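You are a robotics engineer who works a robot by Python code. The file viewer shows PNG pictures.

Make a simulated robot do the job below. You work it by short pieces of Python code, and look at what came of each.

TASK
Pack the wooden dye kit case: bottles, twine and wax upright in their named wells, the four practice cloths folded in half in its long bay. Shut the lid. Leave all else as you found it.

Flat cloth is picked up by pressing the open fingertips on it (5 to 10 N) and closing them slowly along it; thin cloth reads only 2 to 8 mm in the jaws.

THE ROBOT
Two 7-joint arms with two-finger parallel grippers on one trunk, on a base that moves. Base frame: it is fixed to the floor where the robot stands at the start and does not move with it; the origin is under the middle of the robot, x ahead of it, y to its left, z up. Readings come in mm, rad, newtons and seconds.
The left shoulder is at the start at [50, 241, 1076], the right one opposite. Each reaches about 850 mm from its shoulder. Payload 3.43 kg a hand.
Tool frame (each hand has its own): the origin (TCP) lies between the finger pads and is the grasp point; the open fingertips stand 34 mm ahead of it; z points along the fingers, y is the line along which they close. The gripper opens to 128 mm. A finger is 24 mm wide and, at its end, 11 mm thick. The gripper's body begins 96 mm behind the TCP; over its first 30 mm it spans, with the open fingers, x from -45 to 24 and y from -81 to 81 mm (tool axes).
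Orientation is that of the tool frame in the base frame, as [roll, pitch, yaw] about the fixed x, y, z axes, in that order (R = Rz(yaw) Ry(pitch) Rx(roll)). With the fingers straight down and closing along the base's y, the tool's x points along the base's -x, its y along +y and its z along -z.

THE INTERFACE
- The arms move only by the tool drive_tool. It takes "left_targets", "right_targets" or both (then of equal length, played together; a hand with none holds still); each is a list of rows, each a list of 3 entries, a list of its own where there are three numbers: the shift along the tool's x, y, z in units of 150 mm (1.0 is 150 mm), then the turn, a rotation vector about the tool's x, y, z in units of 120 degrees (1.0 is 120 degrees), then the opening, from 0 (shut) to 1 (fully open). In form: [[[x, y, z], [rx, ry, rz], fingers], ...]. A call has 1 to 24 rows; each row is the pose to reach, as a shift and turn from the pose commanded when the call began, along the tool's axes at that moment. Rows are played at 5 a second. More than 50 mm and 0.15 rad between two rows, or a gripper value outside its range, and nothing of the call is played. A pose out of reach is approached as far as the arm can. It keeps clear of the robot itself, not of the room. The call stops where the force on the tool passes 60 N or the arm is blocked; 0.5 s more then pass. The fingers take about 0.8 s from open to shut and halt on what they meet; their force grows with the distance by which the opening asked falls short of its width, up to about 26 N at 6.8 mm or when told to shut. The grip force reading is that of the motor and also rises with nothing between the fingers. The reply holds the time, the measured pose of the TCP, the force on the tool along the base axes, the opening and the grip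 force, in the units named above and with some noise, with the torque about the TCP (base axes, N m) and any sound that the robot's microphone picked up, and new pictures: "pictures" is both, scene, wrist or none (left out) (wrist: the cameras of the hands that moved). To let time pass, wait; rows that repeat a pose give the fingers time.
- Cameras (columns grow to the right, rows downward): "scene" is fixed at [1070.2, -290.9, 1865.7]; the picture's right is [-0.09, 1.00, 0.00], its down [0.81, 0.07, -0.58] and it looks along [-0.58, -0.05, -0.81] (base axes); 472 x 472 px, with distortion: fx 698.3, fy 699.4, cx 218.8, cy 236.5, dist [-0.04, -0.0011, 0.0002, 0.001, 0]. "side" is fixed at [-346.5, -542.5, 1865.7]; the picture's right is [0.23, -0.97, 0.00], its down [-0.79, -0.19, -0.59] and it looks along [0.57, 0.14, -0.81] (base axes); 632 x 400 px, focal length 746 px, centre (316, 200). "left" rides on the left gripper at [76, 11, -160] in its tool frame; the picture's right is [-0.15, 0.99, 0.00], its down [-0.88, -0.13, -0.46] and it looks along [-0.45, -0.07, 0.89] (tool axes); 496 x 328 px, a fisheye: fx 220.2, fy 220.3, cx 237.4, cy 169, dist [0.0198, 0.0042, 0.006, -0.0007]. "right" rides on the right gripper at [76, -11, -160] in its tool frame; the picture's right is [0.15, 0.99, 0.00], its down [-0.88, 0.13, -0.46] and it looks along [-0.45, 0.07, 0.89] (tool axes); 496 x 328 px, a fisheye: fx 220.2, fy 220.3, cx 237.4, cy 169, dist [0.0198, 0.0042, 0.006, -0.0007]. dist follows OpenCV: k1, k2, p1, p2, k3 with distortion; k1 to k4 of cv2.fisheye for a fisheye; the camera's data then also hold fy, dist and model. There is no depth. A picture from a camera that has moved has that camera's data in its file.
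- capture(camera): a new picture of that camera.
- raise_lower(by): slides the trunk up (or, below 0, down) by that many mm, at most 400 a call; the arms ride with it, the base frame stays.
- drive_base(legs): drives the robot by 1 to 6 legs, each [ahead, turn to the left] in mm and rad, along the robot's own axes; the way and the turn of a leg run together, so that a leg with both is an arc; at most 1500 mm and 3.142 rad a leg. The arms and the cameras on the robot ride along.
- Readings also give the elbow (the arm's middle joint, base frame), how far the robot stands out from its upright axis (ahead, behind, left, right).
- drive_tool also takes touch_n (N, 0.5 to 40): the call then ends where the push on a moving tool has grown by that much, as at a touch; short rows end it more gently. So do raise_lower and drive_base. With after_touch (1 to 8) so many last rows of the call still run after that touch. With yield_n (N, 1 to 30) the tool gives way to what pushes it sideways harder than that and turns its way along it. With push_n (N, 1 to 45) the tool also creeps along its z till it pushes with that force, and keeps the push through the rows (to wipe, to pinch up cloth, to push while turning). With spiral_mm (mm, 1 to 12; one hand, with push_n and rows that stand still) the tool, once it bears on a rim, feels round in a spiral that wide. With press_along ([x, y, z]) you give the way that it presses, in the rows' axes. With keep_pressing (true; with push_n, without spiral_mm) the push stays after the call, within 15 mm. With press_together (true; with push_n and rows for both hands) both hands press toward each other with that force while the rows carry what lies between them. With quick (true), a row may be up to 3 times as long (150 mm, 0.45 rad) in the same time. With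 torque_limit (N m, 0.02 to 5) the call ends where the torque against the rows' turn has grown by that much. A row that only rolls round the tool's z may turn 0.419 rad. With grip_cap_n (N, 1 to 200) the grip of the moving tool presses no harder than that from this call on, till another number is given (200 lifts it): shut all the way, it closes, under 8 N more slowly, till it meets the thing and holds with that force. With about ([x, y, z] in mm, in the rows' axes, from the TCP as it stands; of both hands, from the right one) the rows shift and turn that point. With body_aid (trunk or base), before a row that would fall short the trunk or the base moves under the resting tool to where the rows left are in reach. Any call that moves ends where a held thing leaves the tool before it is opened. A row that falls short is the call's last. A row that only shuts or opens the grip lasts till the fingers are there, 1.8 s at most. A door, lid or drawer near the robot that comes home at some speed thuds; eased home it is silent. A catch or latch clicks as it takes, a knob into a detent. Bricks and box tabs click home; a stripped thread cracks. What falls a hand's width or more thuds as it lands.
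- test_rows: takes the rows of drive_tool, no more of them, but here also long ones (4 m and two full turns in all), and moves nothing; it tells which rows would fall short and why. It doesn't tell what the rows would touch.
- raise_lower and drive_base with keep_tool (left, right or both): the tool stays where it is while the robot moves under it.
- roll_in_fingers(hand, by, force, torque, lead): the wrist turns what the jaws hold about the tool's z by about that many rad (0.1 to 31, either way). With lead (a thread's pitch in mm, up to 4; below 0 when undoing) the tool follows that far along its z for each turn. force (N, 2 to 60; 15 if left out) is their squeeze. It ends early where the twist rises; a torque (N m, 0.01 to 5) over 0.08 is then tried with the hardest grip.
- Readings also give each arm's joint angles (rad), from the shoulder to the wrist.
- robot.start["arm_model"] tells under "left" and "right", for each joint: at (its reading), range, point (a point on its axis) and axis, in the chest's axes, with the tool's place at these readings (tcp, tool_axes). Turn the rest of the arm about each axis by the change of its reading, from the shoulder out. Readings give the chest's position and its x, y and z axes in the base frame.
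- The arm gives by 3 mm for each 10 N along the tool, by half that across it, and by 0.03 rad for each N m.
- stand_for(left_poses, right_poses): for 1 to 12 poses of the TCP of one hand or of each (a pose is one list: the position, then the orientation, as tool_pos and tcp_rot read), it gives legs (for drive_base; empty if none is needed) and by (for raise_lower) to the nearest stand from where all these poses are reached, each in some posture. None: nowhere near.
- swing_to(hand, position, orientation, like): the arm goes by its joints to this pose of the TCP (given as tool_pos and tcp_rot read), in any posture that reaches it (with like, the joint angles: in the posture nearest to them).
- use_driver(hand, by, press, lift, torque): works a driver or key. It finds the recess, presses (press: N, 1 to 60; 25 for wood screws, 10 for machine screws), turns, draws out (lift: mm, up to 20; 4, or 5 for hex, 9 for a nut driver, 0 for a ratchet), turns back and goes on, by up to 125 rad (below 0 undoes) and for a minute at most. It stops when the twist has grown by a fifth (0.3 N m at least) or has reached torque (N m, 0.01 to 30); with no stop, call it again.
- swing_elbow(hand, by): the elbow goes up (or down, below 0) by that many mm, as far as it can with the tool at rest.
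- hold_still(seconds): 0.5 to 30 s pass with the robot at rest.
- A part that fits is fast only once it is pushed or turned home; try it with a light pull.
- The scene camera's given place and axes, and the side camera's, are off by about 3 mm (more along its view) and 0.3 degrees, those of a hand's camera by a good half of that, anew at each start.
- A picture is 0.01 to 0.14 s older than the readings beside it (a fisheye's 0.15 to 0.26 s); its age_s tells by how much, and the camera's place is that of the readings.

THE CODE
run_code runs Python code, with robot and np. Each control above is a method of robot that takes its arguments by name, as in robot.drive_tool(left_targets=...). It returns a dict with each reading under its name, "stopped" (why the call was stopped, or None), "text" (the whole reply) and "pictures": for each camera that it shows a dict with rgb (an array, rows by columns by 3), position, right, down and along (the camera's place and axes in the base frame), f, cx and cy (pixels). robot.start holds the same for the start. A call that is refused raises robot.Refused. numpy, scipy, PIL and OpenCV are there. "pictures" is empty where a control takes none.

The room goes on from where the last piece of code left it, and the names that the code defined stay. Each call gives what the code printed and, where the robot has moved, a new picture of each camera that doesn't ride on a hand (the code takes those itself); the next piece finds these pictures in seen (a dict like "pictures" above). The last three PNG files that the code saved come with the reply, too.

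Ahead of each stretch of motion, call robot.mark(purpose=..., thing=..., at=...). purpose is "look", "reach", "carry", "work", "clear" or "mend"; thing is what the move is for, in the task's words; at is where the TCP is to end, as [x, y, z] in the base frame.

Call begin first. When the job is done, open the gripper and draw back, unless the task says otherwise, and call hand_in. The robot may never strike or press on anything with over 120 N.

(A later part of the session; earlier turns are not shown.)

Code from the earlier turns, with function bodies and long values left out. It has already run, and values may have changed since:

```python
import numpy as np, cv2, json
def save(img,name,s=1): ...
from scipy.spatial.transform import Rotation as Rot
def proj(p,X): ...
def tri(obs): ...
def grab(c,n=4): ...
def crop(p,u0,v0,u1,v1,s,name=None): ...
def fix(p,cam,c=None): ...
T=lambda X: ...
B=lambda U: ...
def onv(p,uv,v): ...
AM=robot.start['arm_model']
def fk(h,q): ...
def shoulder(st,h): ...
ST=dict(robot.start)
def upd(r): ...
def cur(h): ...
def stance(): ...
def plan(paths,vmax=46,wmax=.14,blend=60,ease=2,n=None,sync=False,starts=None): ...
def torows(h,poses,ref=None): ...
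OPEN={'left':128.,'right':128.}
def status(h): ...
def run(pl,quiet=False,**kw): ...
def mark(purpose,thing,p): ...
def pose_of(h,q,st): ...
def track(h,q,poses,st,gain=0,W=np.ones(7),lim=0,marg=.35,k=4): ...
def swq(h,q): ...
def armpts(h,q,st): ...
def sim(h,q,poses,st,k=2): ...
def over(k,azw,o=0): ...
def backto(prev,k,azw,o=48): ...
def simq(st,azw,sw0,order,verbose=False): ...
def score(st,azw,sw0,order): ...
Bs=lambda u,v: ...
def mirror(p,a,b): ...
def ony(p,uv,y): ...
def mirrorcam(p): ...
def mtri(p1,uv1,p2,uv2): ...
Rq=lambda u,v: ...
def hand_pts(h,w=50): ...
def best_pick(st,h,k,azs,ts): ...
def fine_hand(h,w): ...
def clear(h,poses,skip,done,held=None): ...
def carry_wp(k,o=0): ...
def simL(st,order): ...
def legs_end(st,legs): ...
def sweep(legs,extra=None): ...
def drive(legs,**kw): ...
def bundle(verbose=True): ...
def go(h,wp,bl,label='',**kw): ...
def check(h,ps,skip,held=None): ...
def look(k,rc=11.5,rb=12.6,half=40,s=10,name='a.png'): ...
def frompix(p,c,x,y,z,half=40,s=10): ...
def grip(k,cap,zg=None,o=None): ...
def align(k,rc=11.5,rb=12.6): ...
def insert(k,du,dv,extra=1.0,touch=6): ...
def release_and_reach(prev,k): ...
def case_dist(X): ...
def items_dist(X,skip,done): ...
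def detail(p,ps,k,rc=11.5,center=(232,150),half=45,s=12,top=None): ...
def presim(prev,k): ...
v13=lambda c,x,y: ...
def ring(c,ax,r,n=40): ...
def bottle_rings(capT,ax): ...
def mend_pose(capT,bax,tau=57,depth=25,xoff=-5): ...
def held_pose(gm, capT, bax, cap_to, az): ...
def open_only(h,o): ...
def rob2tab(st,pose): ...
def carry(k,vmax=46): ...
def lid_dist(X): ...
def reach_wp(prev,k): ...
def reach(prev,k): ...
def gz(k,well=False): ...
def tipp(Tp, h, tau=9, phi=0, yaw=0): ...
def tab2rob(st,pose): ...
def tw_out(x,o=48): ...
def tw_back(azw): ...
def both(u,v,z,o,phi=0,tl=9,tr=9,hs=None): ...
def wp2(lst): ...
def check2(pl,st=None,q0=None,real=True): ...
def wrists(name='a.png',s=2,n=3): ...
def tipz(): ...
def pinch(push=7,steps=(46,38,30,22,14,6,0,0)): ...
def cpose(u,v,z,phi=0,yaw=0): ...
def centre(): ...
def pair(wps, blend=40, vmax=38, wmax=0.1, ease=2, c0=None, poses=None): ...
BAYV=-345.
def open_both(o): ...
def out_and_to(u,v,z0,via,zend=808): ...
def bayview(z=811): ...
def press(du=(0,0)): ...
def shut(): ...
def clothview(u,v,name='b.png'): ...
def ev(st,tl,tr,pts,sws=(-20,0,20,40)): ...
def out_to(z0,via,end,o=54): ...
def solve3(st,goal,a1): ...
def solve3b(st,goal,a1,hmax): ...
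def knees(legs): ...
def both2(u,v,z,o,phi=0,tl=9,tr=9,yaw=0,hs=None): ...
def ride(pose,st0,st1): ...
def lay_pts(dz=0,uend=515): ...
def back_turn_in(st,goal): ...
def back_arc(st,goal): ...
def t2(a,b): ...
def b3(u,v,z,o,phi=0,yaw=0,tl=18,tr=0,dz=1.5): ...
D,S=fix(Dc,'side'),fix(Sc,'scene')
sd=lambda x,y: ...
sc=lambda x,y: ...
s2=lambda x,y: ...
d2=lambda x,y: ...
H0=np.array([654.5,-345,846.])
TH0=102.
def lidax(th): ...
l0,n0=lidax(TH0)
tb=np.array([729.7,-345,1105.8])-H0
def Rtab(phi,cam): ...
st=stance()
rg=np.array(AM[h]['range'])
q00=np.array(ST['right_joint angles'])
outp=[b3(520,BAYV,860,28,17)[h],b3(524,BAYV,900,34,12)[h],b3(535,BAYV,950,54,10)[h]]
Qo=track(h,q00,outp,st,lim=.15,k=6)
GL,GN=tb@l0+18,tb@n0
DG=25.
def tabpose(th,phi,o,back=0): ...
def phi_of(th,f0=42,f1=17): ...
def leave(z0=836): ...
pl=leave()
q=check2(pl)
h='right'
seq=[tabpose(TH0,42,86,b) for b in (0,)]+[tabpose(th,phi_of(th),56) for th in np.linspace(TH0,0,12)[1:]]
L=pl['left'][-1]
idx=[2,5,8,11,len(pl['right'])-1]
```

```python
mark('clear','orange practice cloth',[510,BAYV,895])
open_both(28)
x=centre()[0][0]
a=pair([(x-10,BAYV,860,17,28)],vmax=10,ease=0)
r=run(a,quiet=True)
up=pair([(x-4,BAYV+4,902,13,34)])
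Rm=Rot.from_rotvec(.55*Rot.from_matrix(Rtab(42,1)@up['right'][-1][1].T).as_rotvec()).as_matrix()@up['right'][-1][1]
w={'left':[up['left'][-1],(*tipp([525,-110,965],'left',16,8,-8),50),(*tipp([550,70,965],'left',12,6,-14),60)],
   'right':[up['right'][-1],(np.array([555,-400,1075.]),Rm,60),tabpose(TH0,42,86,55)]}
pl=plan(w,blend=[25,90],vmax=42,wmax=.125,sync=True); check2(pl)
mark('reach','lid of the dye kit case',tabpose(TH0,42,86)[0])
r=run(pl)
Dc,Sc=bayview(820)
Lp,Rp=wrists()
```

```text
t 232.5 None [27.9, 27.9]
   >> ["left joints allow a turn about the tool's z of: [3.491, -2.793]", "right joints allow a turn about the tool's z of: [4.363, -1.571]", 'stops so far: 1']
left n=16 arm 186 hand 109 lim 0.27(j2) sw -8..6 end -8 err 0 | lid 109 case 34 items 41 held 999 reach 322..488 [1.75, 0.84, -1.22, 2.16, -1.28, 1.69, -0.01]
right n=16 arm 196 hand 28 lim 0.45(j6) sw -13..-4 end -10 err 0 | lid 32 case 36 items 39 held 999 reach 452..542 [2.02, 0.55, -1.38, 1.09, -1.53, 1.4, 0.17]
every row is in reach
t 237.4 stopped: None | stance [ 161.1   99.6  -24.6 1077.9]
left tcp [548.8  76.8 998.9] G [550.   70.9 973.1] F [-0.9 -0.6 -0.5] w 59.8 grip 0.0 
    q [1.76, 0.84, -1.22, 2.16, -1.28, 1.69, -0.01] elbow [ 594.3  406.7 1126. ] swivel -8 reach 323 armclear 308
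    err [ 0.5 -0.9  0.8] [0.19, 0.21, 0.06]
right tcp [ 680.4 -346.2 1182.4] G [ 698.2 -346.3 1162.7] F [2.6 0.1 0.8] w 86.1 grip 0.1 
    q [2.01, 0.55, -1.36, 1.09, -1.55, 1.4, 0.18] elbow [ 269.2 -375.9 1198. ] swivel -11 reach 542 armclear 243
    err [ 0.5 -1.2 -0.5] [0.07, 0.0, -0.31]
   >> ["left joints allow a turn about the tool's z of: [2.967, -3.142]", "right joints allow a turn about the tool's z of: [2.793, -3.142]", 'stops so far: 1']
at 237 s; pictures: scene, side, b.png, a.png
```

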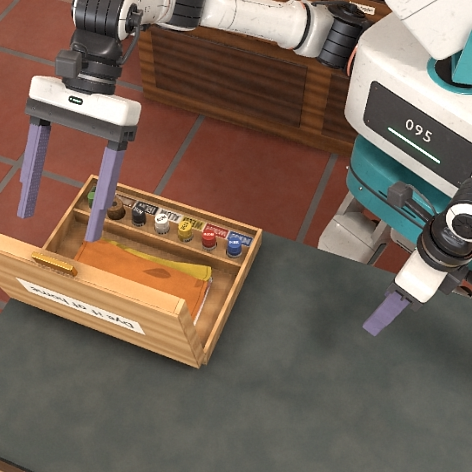

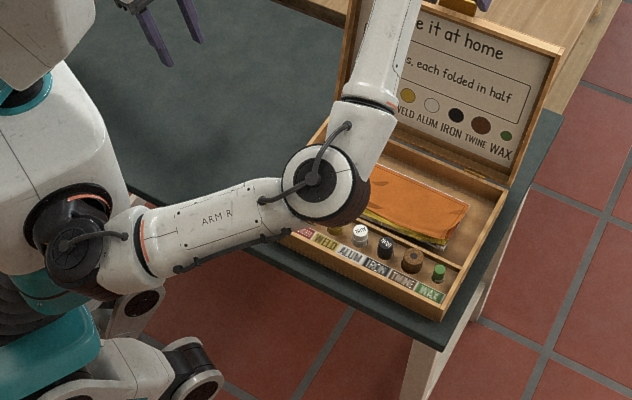

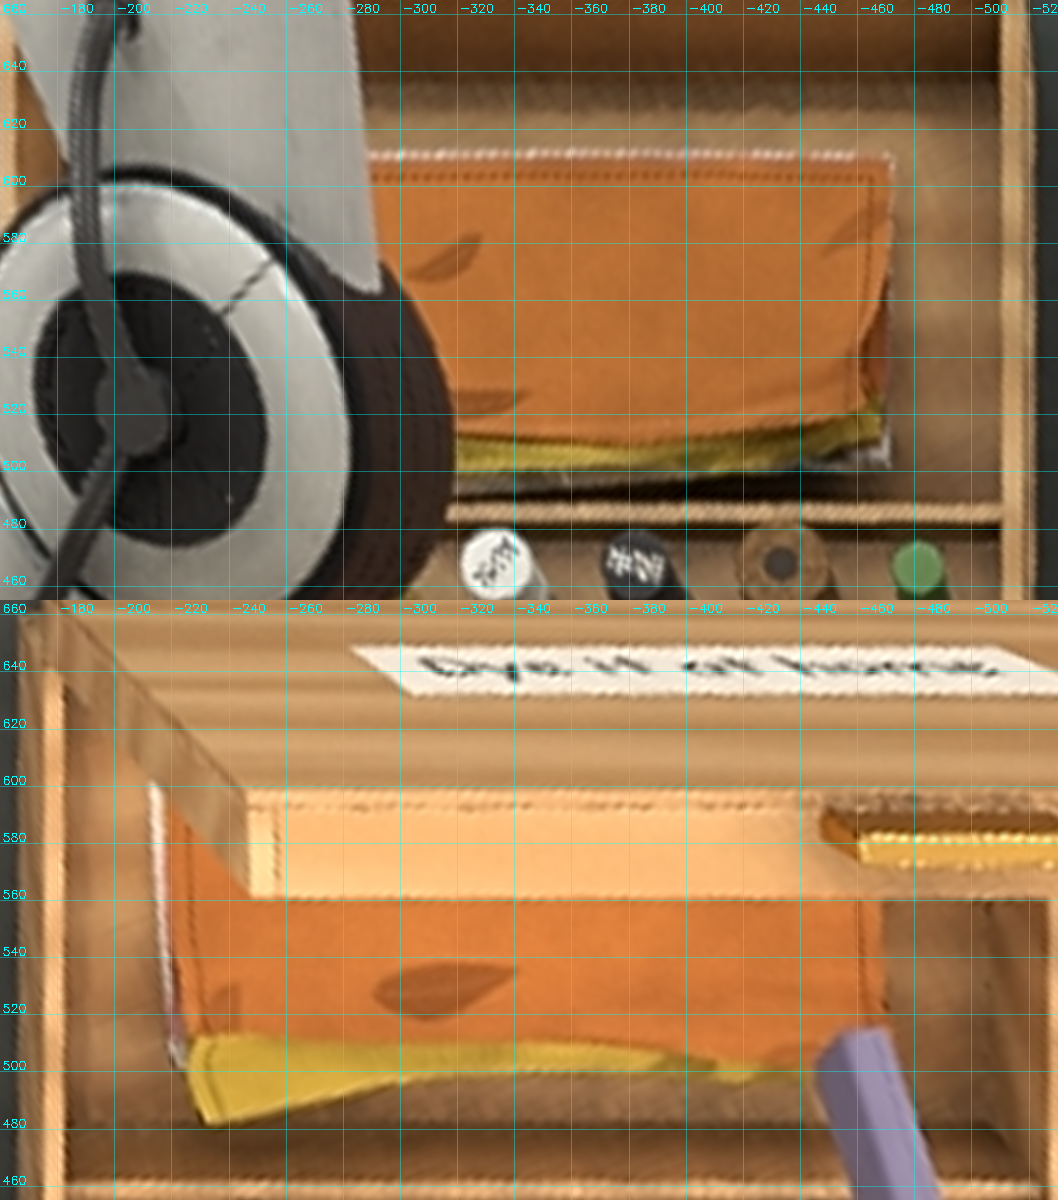

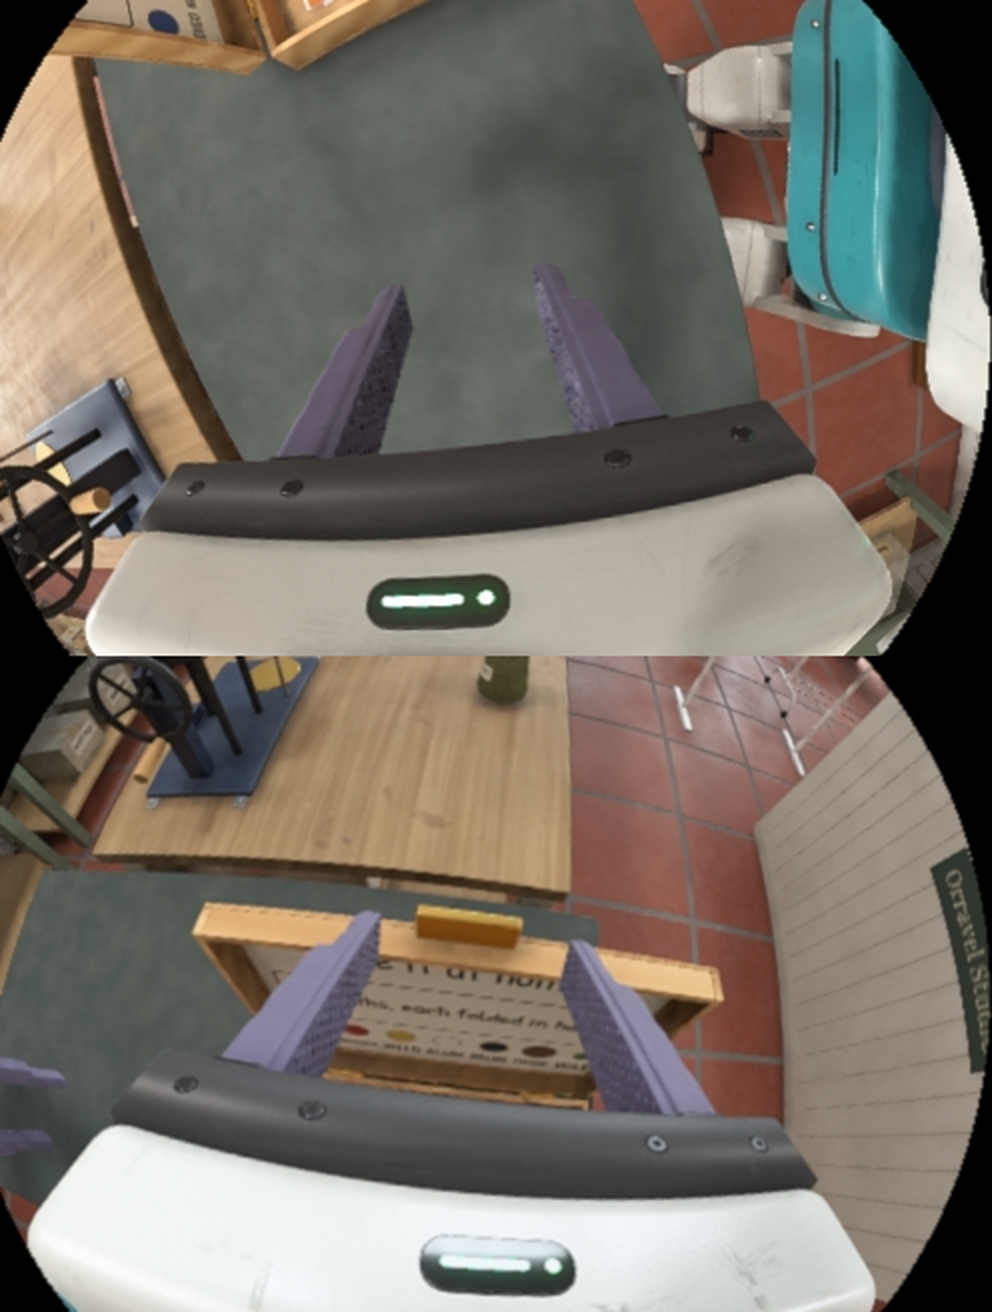

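```python
Rp=grab('right',8); Rw=fix(Rp,'right'); Sc=grab('scene',8); Dc=grab('side',8); D,S=fix(Dc,'side'),fix(Sc,'scene')
x0,y0,s=195,110,14
im=crop(Rp,x0,y0,x0+90,y0+55,s).copy()
l,n=lidax(TH0)
for ll in (tb@l0,tb@l0+22):
    for nn in (-3.25,3.25):
        for vv in (-30,30):
            P=H0+ll*l+(GN+nn)*n+[0,vv,0]; uv=np.ravel(proj(Rw,B(P)))[:2]
            cv2.circle(im,(int((uv[0]-x0+.5)*s),int((uv[1]-y0+.5)*s)),4,(0,0,255),-1)
for vv in (-40,0,40):
    P=H0+(tb@l0)*l+0*n+[0,vv,0]; uv=np.ravel(proj(Rw,B(P)))[:2]; cv2.circle(im,(int((uv[0]-x0+.5)*s),int((uv[1]-y0+.5)*s)),4,(0,255,0),-1)
save(im,'a.png')
save(np.vstack([crop(Sc,70,165,270,325,5),crop(Dc,270,140,470,300,5)]),'c.png')
print(T(Rw['position']))
```

```text
[ 629.5 -336.6 1348. ]
at 237 s; pictures: a.png, c.png
```

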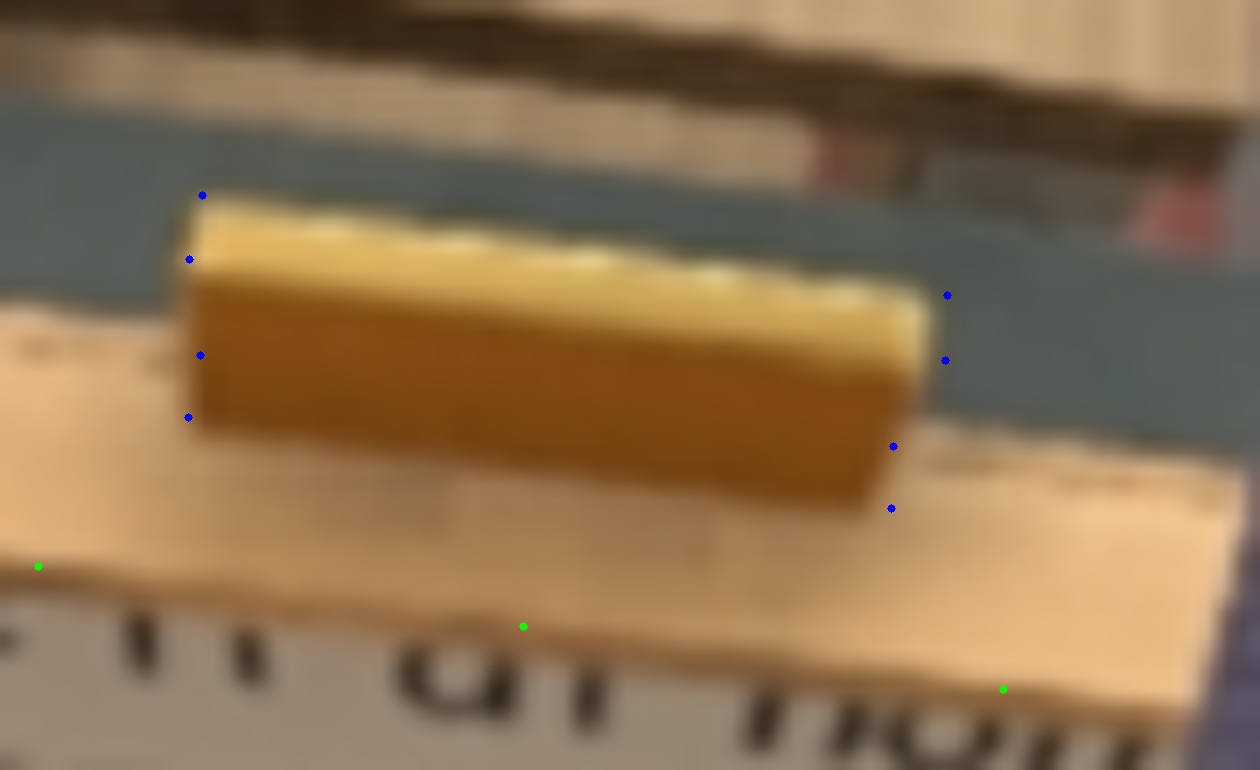

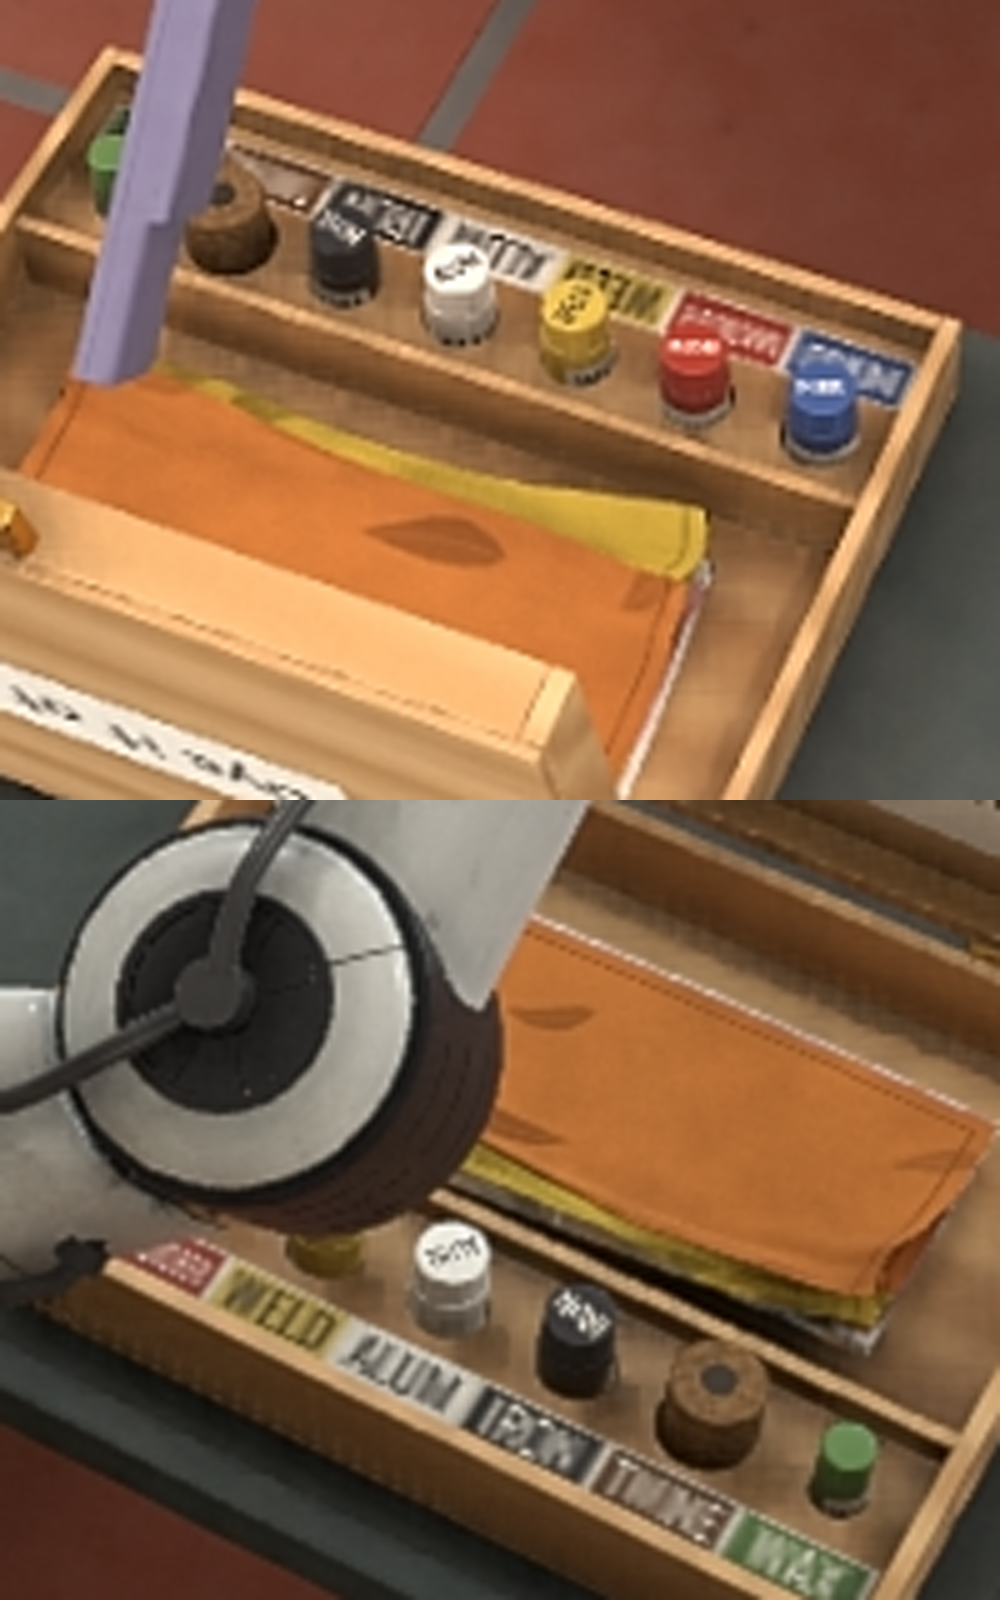

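```python
ims=[]
for (x0,y0) in [(85,112),(335,145)]:
    im=crop(Rp,x0,y0,x0+40,y0+40,16).copy()
    for vv in (-174.5,174.5):
        for nn in (0,23):
            P=H0+(tb@l0)*l+nn*n+[0,vv,0]; uv=np.ravel(proj(Rw,B(P)))[:2]; cv2.circle(im,(int((uv[0]-x0+.5)*16),int((uv[1]-y0+.5)*16)),4,(0,0,255),-1)
    ims.append(im)
save(np.hstack(ims),'a.png')
w=lambda x,y:(195+x/14-.46,110+y/14-.46); sc=lambda x,y:(20+(x-700)/10-.45,240+y/10-.45); sd=lambda x,y:(425+x/10-.45,y/10-.45)
for nme,a,b,c in [('top R front',(928,375),(825,117),(523,45)),('base L front',(190,430),(1278,325),(138,45))]:
    X,e=tri([(Rw,w(*a)),(S,sc(*b)),(D,sd(*c))]); P=T(X)-H0; print(nme,T(X).round(1),e,'l %.1f n %.1f'%(P@l,P@n))
X,e=tri([(Rw,w(185,272)),(S,sc(1232,262))]); P=T(X)-H0; print('top L front',T(X).round(1),e,'l %.1f n %.1f'%(P@l,P@n))
```

```text
top R front [ 730.7 -374.6 1127.5] [1.1, 0.4, 0.8] l 291.2 n 16.0
base L front [ 726.1 -315.6 1106.4] [0.7, 0.3, 0.9] l 269.5 n 15.9
top L front [ 730.5 -315.2 1127.4] [0.4, 0.4] l 291.0 n 15.8
at 237 s; pictures: a.png
```

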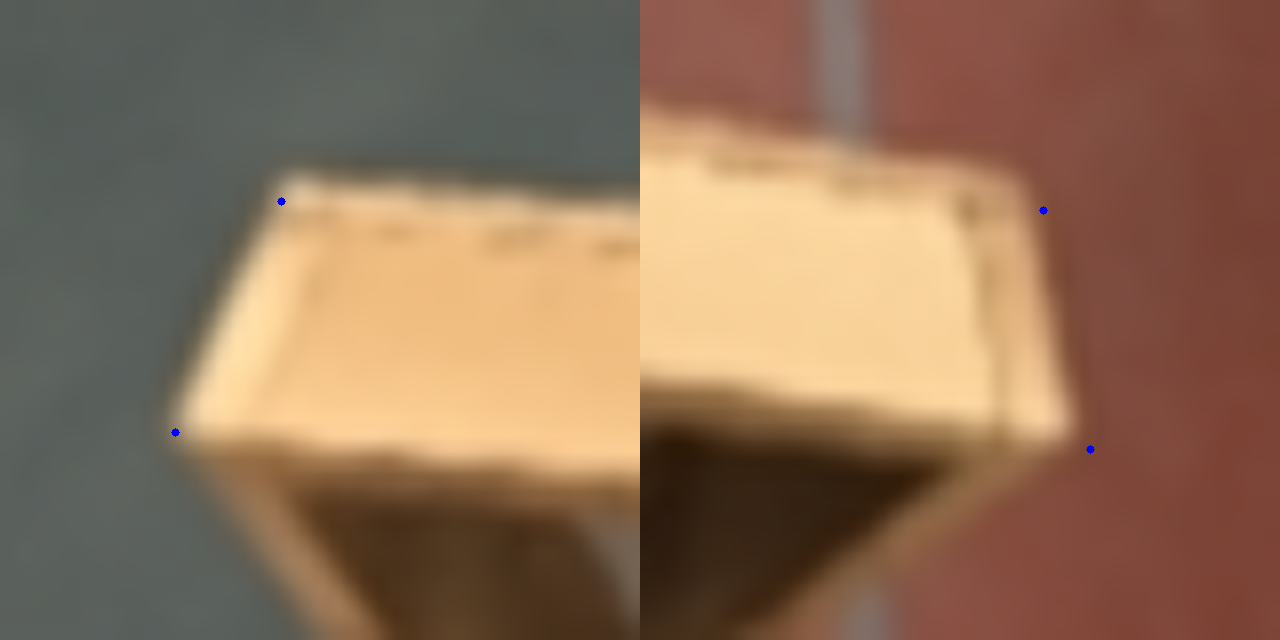

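```python
H0=np.array([655,-344.8,847.3]); l0,n0=lidax(TH0)
pb=np.array([726.1,-344.8,1106.2])-H0; GL=pb@l0+17.3; GN=pb@n0+3.25; print(GL,GN,np.hypot(GL,GN))
pl=plan({'right':[tabpose(TH0,42,76,0)]},vmax=18)
r=run(pl)
F_free=T(ST['right_wrist_force'])
r=upd(robot.drive_tool(right_targets=[[[0,0,0],[0,0,0],0]])); OPEN['right']=0
status('right'); print(r['stopped'],F_free)
Rp=grab('right',4); Sc=grab('scene',4)
save(np.hstack([crop(Rp,170,90,310,190,5),crop(Sc,0,190,140,290,5)]),'a.png')
```

```text
285.3249350471251 18.967957659455696 285.9547201523645
t 239.1 stopped: None | stance [ 161.    99.5  -24.6 1077.9]
right tcp [ 716.  -345.  1140.6] G [ 733.7 -344.9 1120.9] F [1.9 1.8 1.2] w 76.0 grip 0.1 
    q [1.93, 0.5, -1.38, 1.03, -1.58, 1.31, 0.14] elbow [ 290.9 -368.2 1180. ] swivel -9 reach 551 armclear 188
    err [-0.1 -0.2 -0.4] [0.07, 0.12, 0.21]
   >> ["right joints allow a turn about the tool's z of: [2.793, -3.142]", 'stops so far: 1']
right tcp [ 716.2 -344.8 1140.6] G [ 733.9 -344.6 1120.9] F [2.5 1.8 1.4] w 59.6 grip 26.2 
    q [1.93, 0.5, -1.38, 1.03, -1.58, 1.31, 0.14] elbow [ 290.9 -368.2 1180. ] swivel -9 reach 551 armclear 188
None [1.9 1.8 1.2]
at 240 s; pictures: scene, side, a.png
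```

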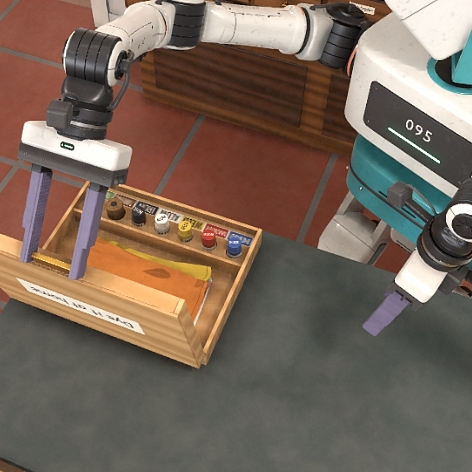

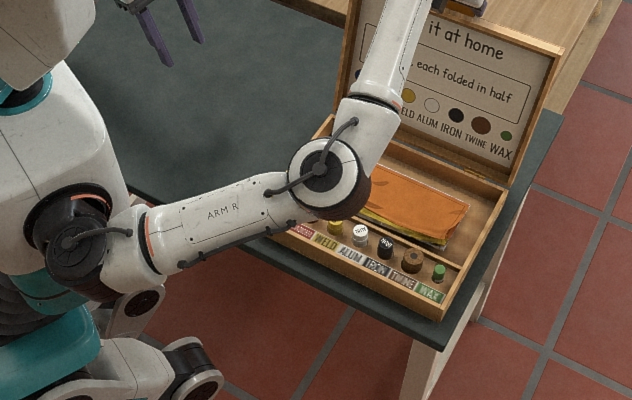

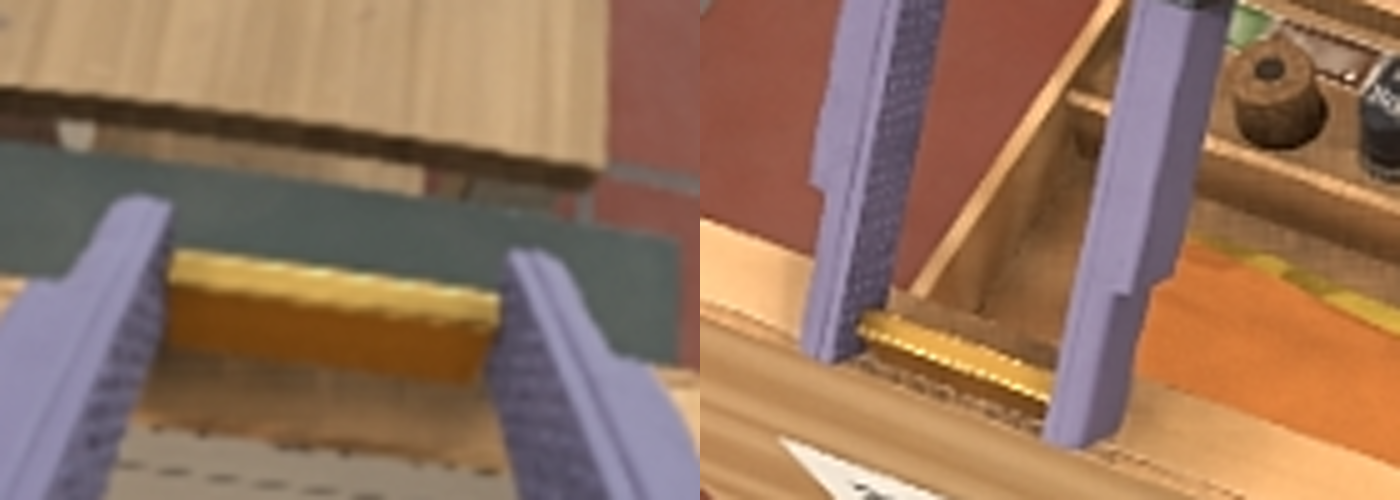

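```python
mark('work','lid of the dye kit case',tabpose(0,17,0)[0])
def arcrows(ths): return {'right':[tabpose(t,phi_of(t),0) for t in ths]}
r=run(arcrows([101,99.5,97.5,95.5]),touch_n=12)
print(T(ST['right_wrist_force'])-F_free)
Rp=grab('right',3); Sc=grab('scene',3)
save(np.hstack([crop(Rp,170,90,310,190,5),crop(Sc,0,190,140,290,5)]),'a.png')
```

```text
t 241.8 stopped: None | stance [ 161.1   99.5  -24.6 1077.9]
right tcp [ 685.3 -344.6 1147.7] G [ 702.7 -344.7 1127.8] F [ 3.4  2.6 -1.3] w 59.8 grip 26.4 
    q [1.95, 0.58, -1.38, 1.17, -1.57, 1.36, 0.2] elbow [ 268.6 -384.4 1182. ] swivel -10 reach 531 armclear 214
    err [ 0.3  0.2 -0.8] [0.02, -0.79, -0.07]
   >> ["right joints allow a turn about the tool's z of: [2.793, -3.142]", 'stops so far: 1']
[ 1.5  0.8 -2.5]
at 242 s; pictures: scene, side, a.png
```

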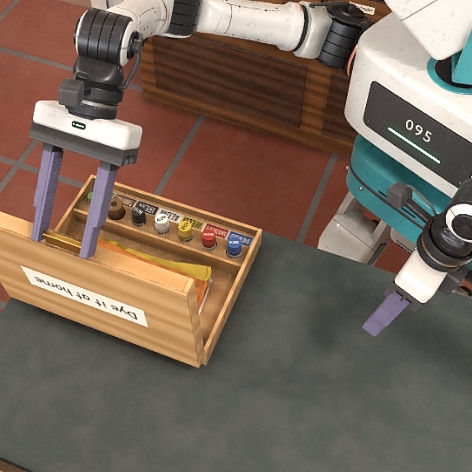

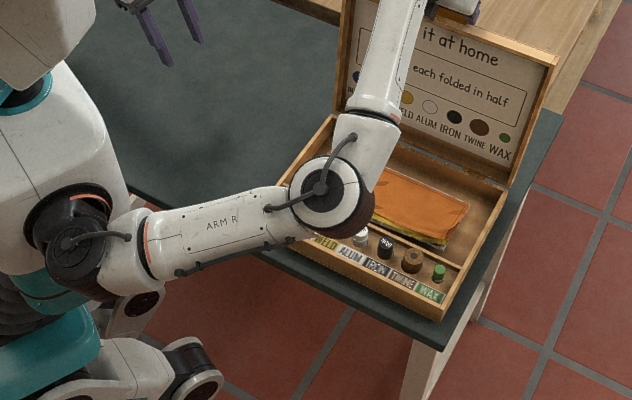

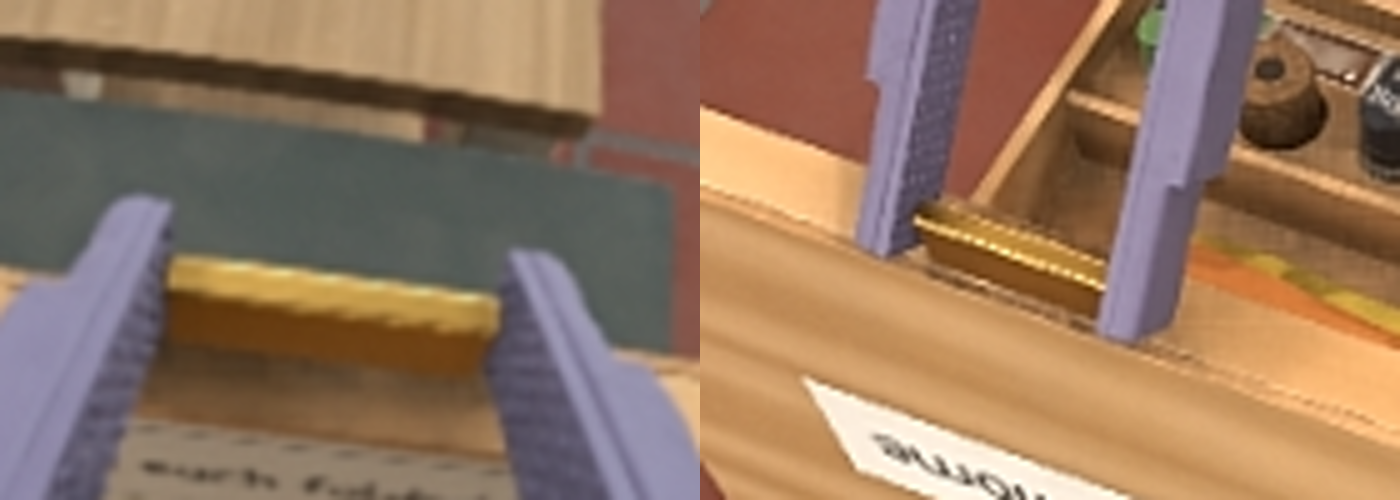

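```python
def arc_go(t0,ths,**kw):
    ps=arcrows(ths)['right']; r=upd(robot.drive_tool(right_targets=torows('right',ps,ref=tabpose(t0,phi_of(t0),0)[:2]),**kw))
    p,R=cur('right'); print('t',r['clock'],r['stopped'],'err',p-ps[-1][0],np.round(np.degrees(Rot.from_matrix(R@ps[-1][1].T).as_rotvec()),2),'dF',T(ST['right_wrist_force'])-F_free); status('right')
    print([l for l in r['text'].split('\n') if not l.startswith(('left','right','clock','trunk','robot x','stands','chest'))]); return r
r=arc_go(95.5,[93,89,84,78.5,73,67.5,62,56.5,51,46,42,40])
Rp=grab('right',4); Sc=grab('scene',3); Dc=grab('side',3)
save(crop(Rp,170,90,310,190,6),'a.png'); save(Sc['rgb'][60:400,0:300],'c.png',3)
```

```text
t 244.6 None err [ 1.   0.4 -0.9] [-0.1  0.1 -0.3] dF [ 2.8 -2.3 -4.4]
right tcp [ 438.3 -344.4 1066.6] G [ 450.2 -344.5 1042.9] F [ 4.6 -0.5 -3.2] w 59.8 grip 26.1 
    q [2.01, 1.22, -1.37, 2.0, -1.35, 1.62, 0.42] elbow [  88.6 -445.5 1134. ] swivel -14 reach 363 armclear 355
['stops so far: 1']
at 245 s; pictures: scene, side, a.png, c.png
```

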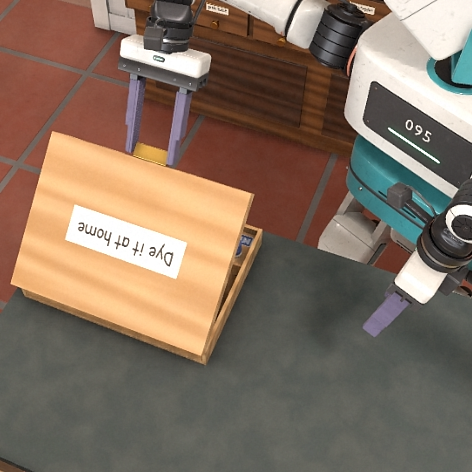

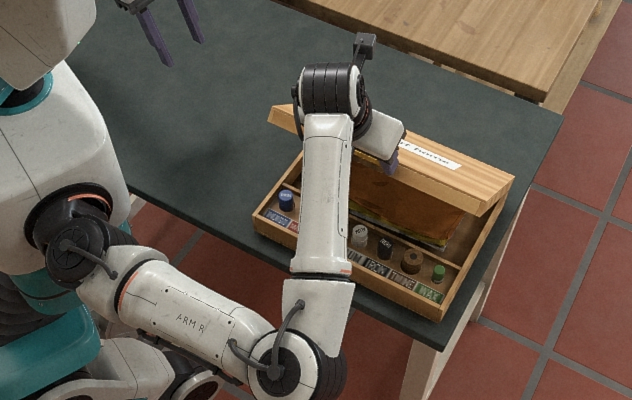

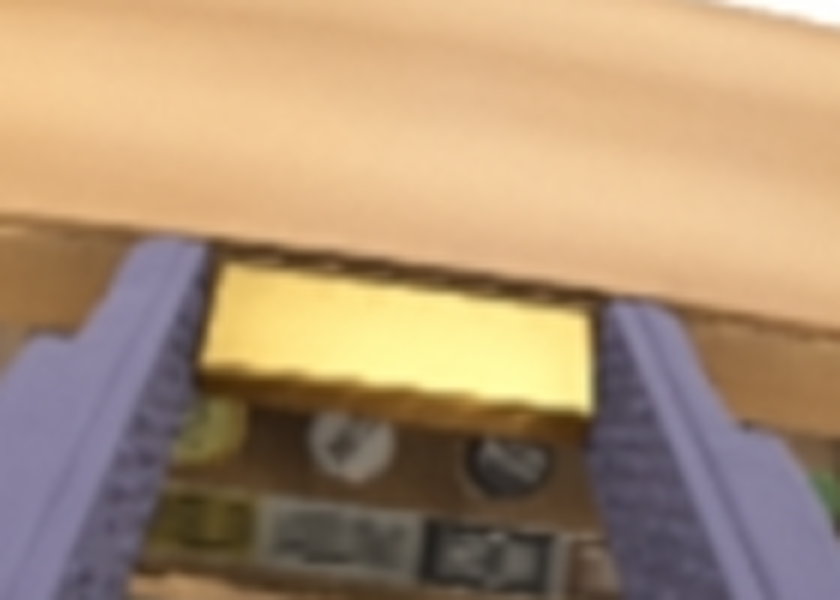

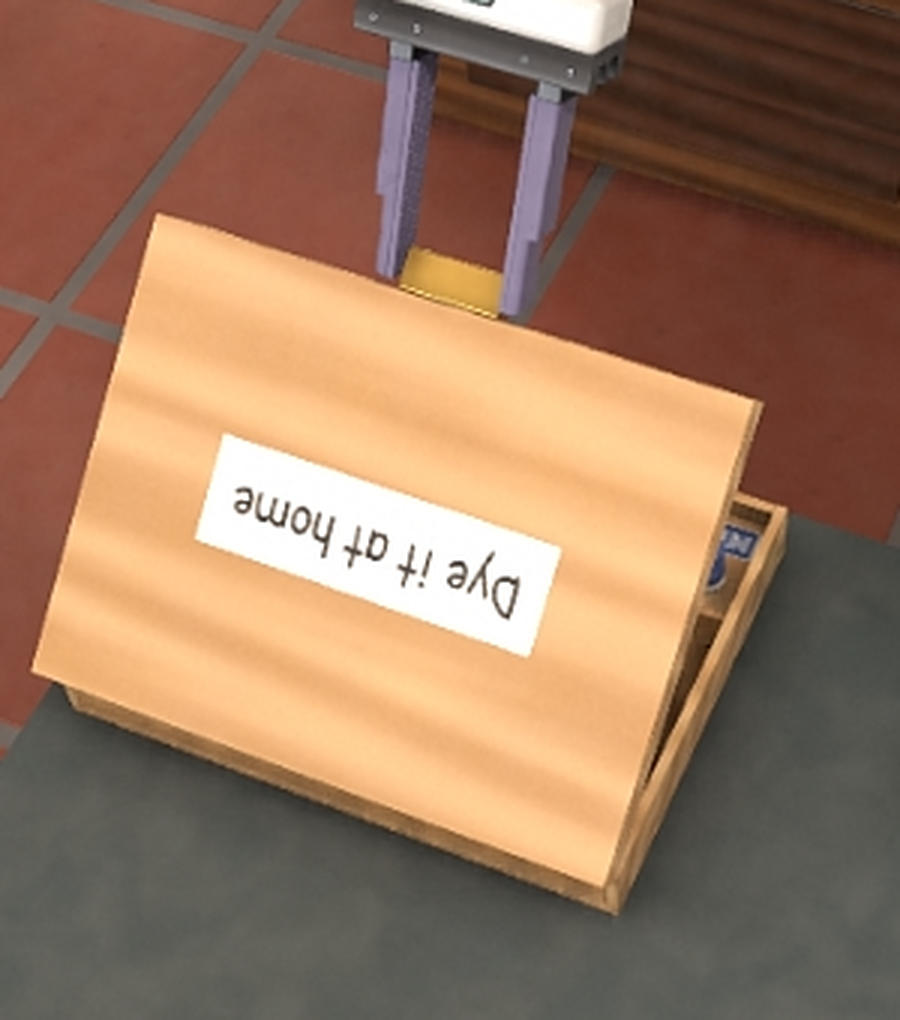

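```python
def tabcheck(th,name='a.png'):
    Rp=grab('right',5); Rw=fix(Rp,'right'); Sc=grab('scene',5); S=fix(Sc,'scene'); x0,y0,s=185,115,9
    im=crop(Rp,x0,y0,x0+100,y0+70,s).copy(); l,n=lidax(th); Gc=cur('right')[0]+DG*cur('right')[1][:,2]
    c=np.ravel(proj(S,B(Gc)))[:2]; x1,y1=int(c[0]-35),int(c[1]-30); im2=crop(Sc,x1,y1,x1+70,y1+70,s).copy()
    for ll in (-17.3,4.5):
        for nn in (-3.25,3.25):
            for vv in (-30,30):
                P=B(Gc+ll*l+nn*n+[0,vv,0]); uv=np.ravel(proj(Rw,P))[:2]; col=(0,0,255) if nn>0 else (0,200,0)
                cv2.circle(im,(int((uv[0]-x0+.5)*s),int((uv[1]-y0+.5)*s)),3,col,-1)
                uv=np.ravel(proj(S,P))[:2]; cv2.circle(im2,(int((uv[0]-x1+.5)*s),int((uv[1]-y1+.5)*s)),3,col,-1)
    save(np.hstack([im,im2]),name)
tabcheck(40)
```

```text
at 245 s; pictures: a.png
```

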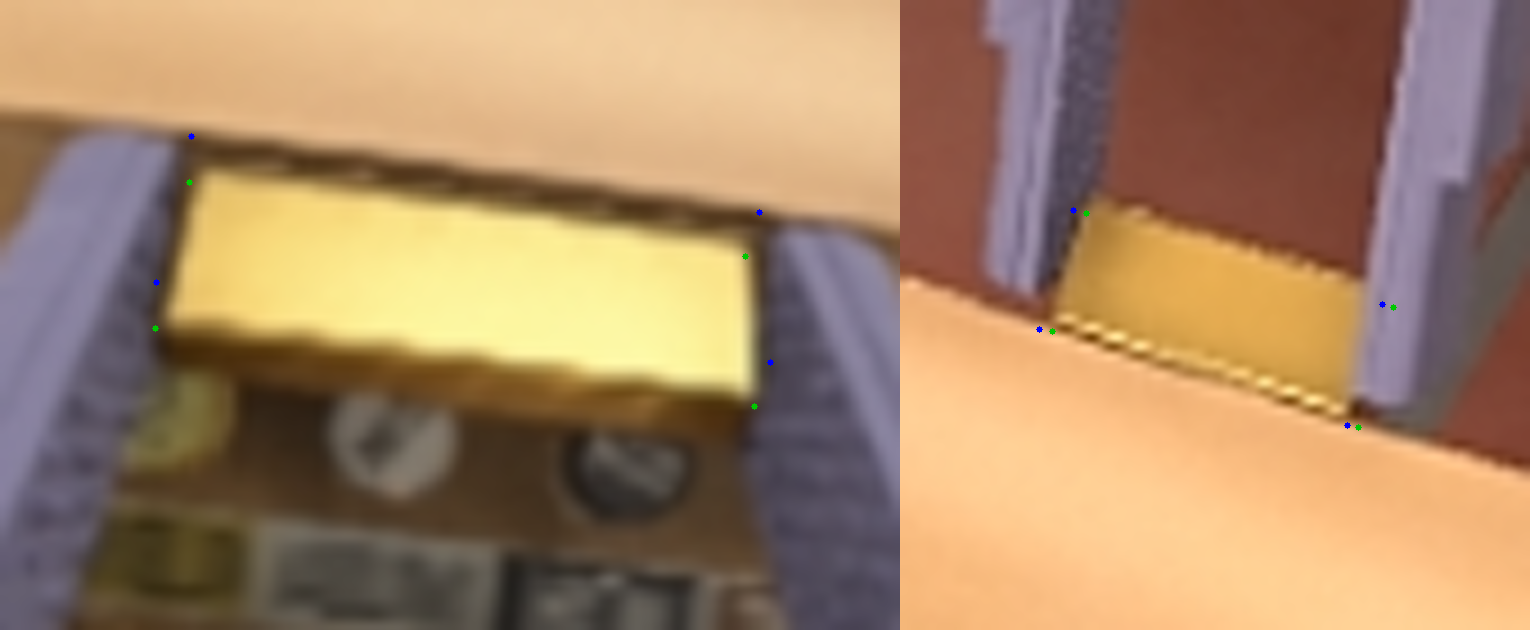

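```python
def phi_of(th): return 26.8+(19-26.8)*(40-max(th,0))/40
r=arc_go(40,[37.5,33.5,28.5,23.5,19,15,11.5,9,7.2,6.2])
tabcheck(4.5)
Dc=grab('side',4); save(Dc['rgb'][60:360,220:560],'c.png',4)
```

```text
t 246.9 None err [0.6 0.9 0.4] [-0.1 -0.6 -0.2] dF [ 2.  -3.5 -1.2]
right tcp [ 365.4 -343.9  920.8] G [ 374.8 -344.   896. ] F [ 3.8 -1.7  0. ] w 59.8 grip 26.3 
    q [1.74, 1.55, -1.49, 2.34, -1.52, 1.42, 0.38] elbow [   1.1 -432.4 1084. ] swivel -6 reach 275 armclear 368
['stops so far: 1']
at 247 s; pictures: scene, side, a.png, c.png
```

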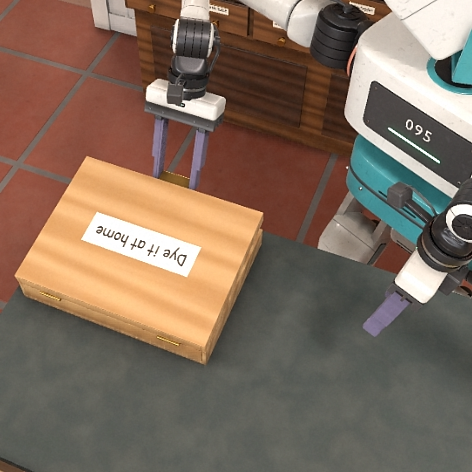

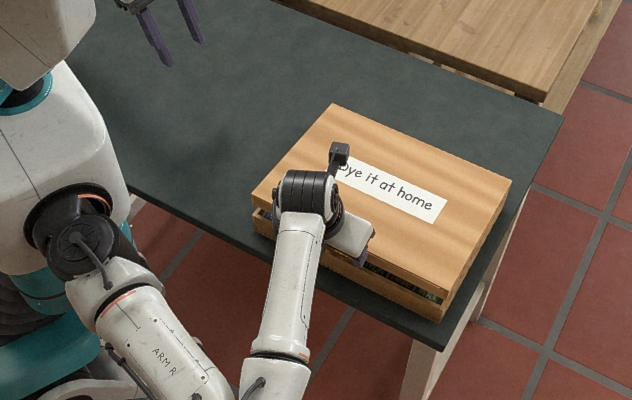

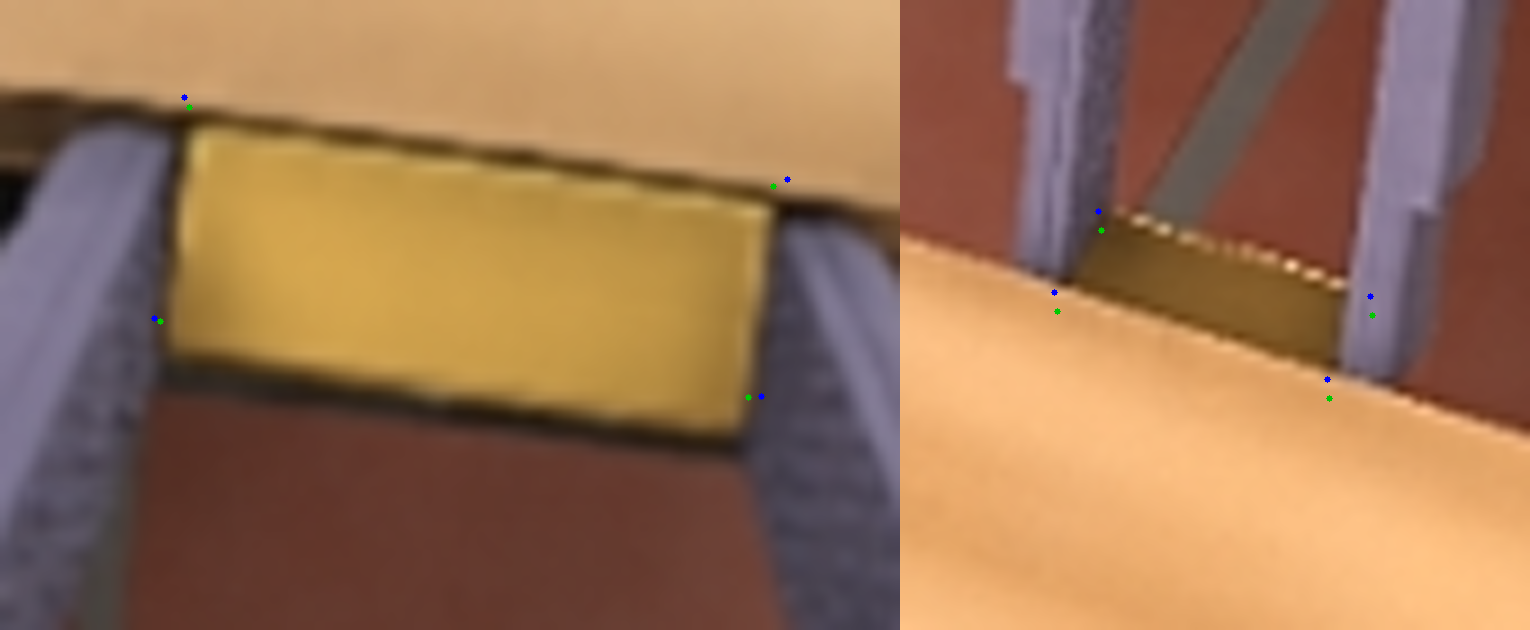

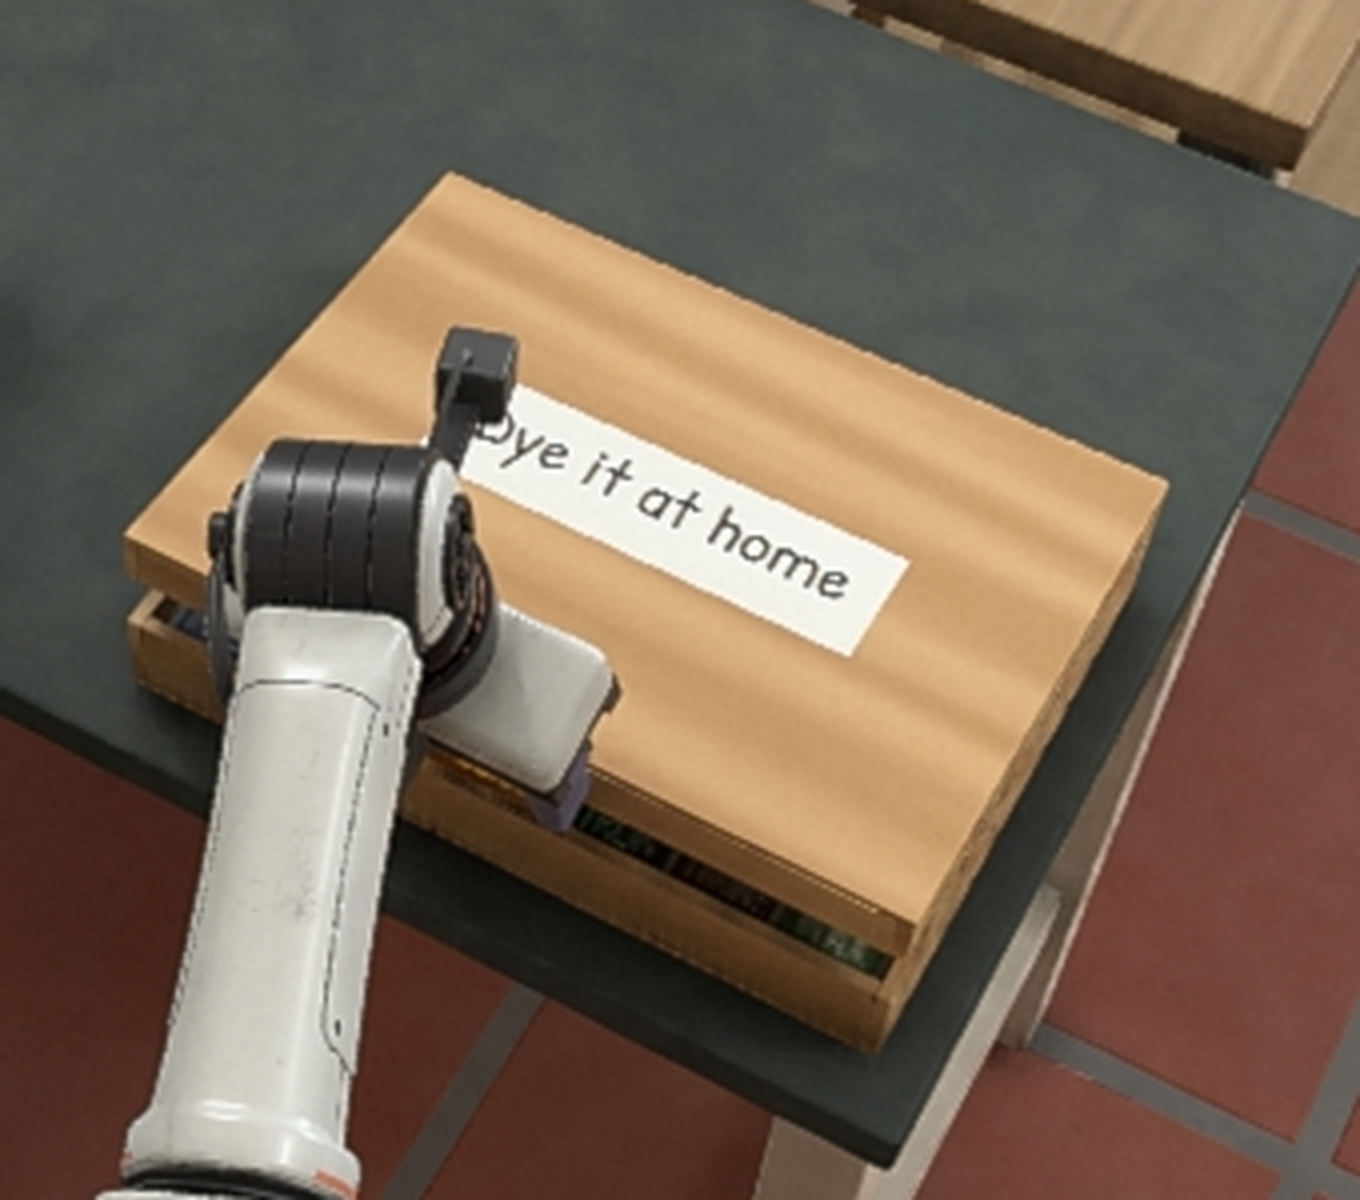

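```python
F1=T(ST['right_wrist_force'])
r=arc_go(6.2,[5.3,4.3,3.4,2.7,2.1,1.6,1.1,.6,.1,-.4,-.9],touch_n=8)
print(T(ST['right_wrist_force'])-F1); print(r['text'][-400:])
Dc=grab('side',6); save(crop(Dc,240,170,480,330,6),'c.png')
Sc=grab('scene',6); save(crop(Sc,170,200,280,380,6),'a.png')
```

```text
t 249.7 stopped in row 11 (right hand): the force on the tool changed by as much as was asked; the commanded pose now lies on the row's line, as far along as the tool got err [1.4 0.9 6.6] [-0.1 -0.  -0.2] dF [-0.1 -1.7 -1.1]
right tcp [ 362.7 -343.9  892. ] G [ 371.3 -343.9  866.9] F [1.7 0.1 0.1] w 59.8 grip 26.0 
    q [1.68, 1.55, -1.53, 2.35, -1.59, 1.37, 0.38] elbow [   1.  -432.5 1082. ] swivel -3 reach 273 armclear 358
['stops so far: 1', "stopped in row 11 (right hand): the force on the tool changed by as much as was asked; the commanded pose now lies on the row's line, as far along as the tool got"]
[-2.1  1.8  0.1]
9.0, 152.0]
robot x, y, heading: [181.6, 46.7, -0.723]
stands out: [420.0, 280.0, 520.0, 610.0]
chest position: [183.0, 48.3, 1078.1]
chest axes: [[0.7487, -0.6629, -0.0001], [0.6629, 0.7487, 0.0001], [0.0, -0.0001, 1.0]]
stops so far: 1
stopped in row 11 (right hand): the force on the tool changed by as much as was asked; the commanded pose now lies on the row's line, as far along as the tool got
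at 250 s; pictures: scene, side, c.png, a.png
```

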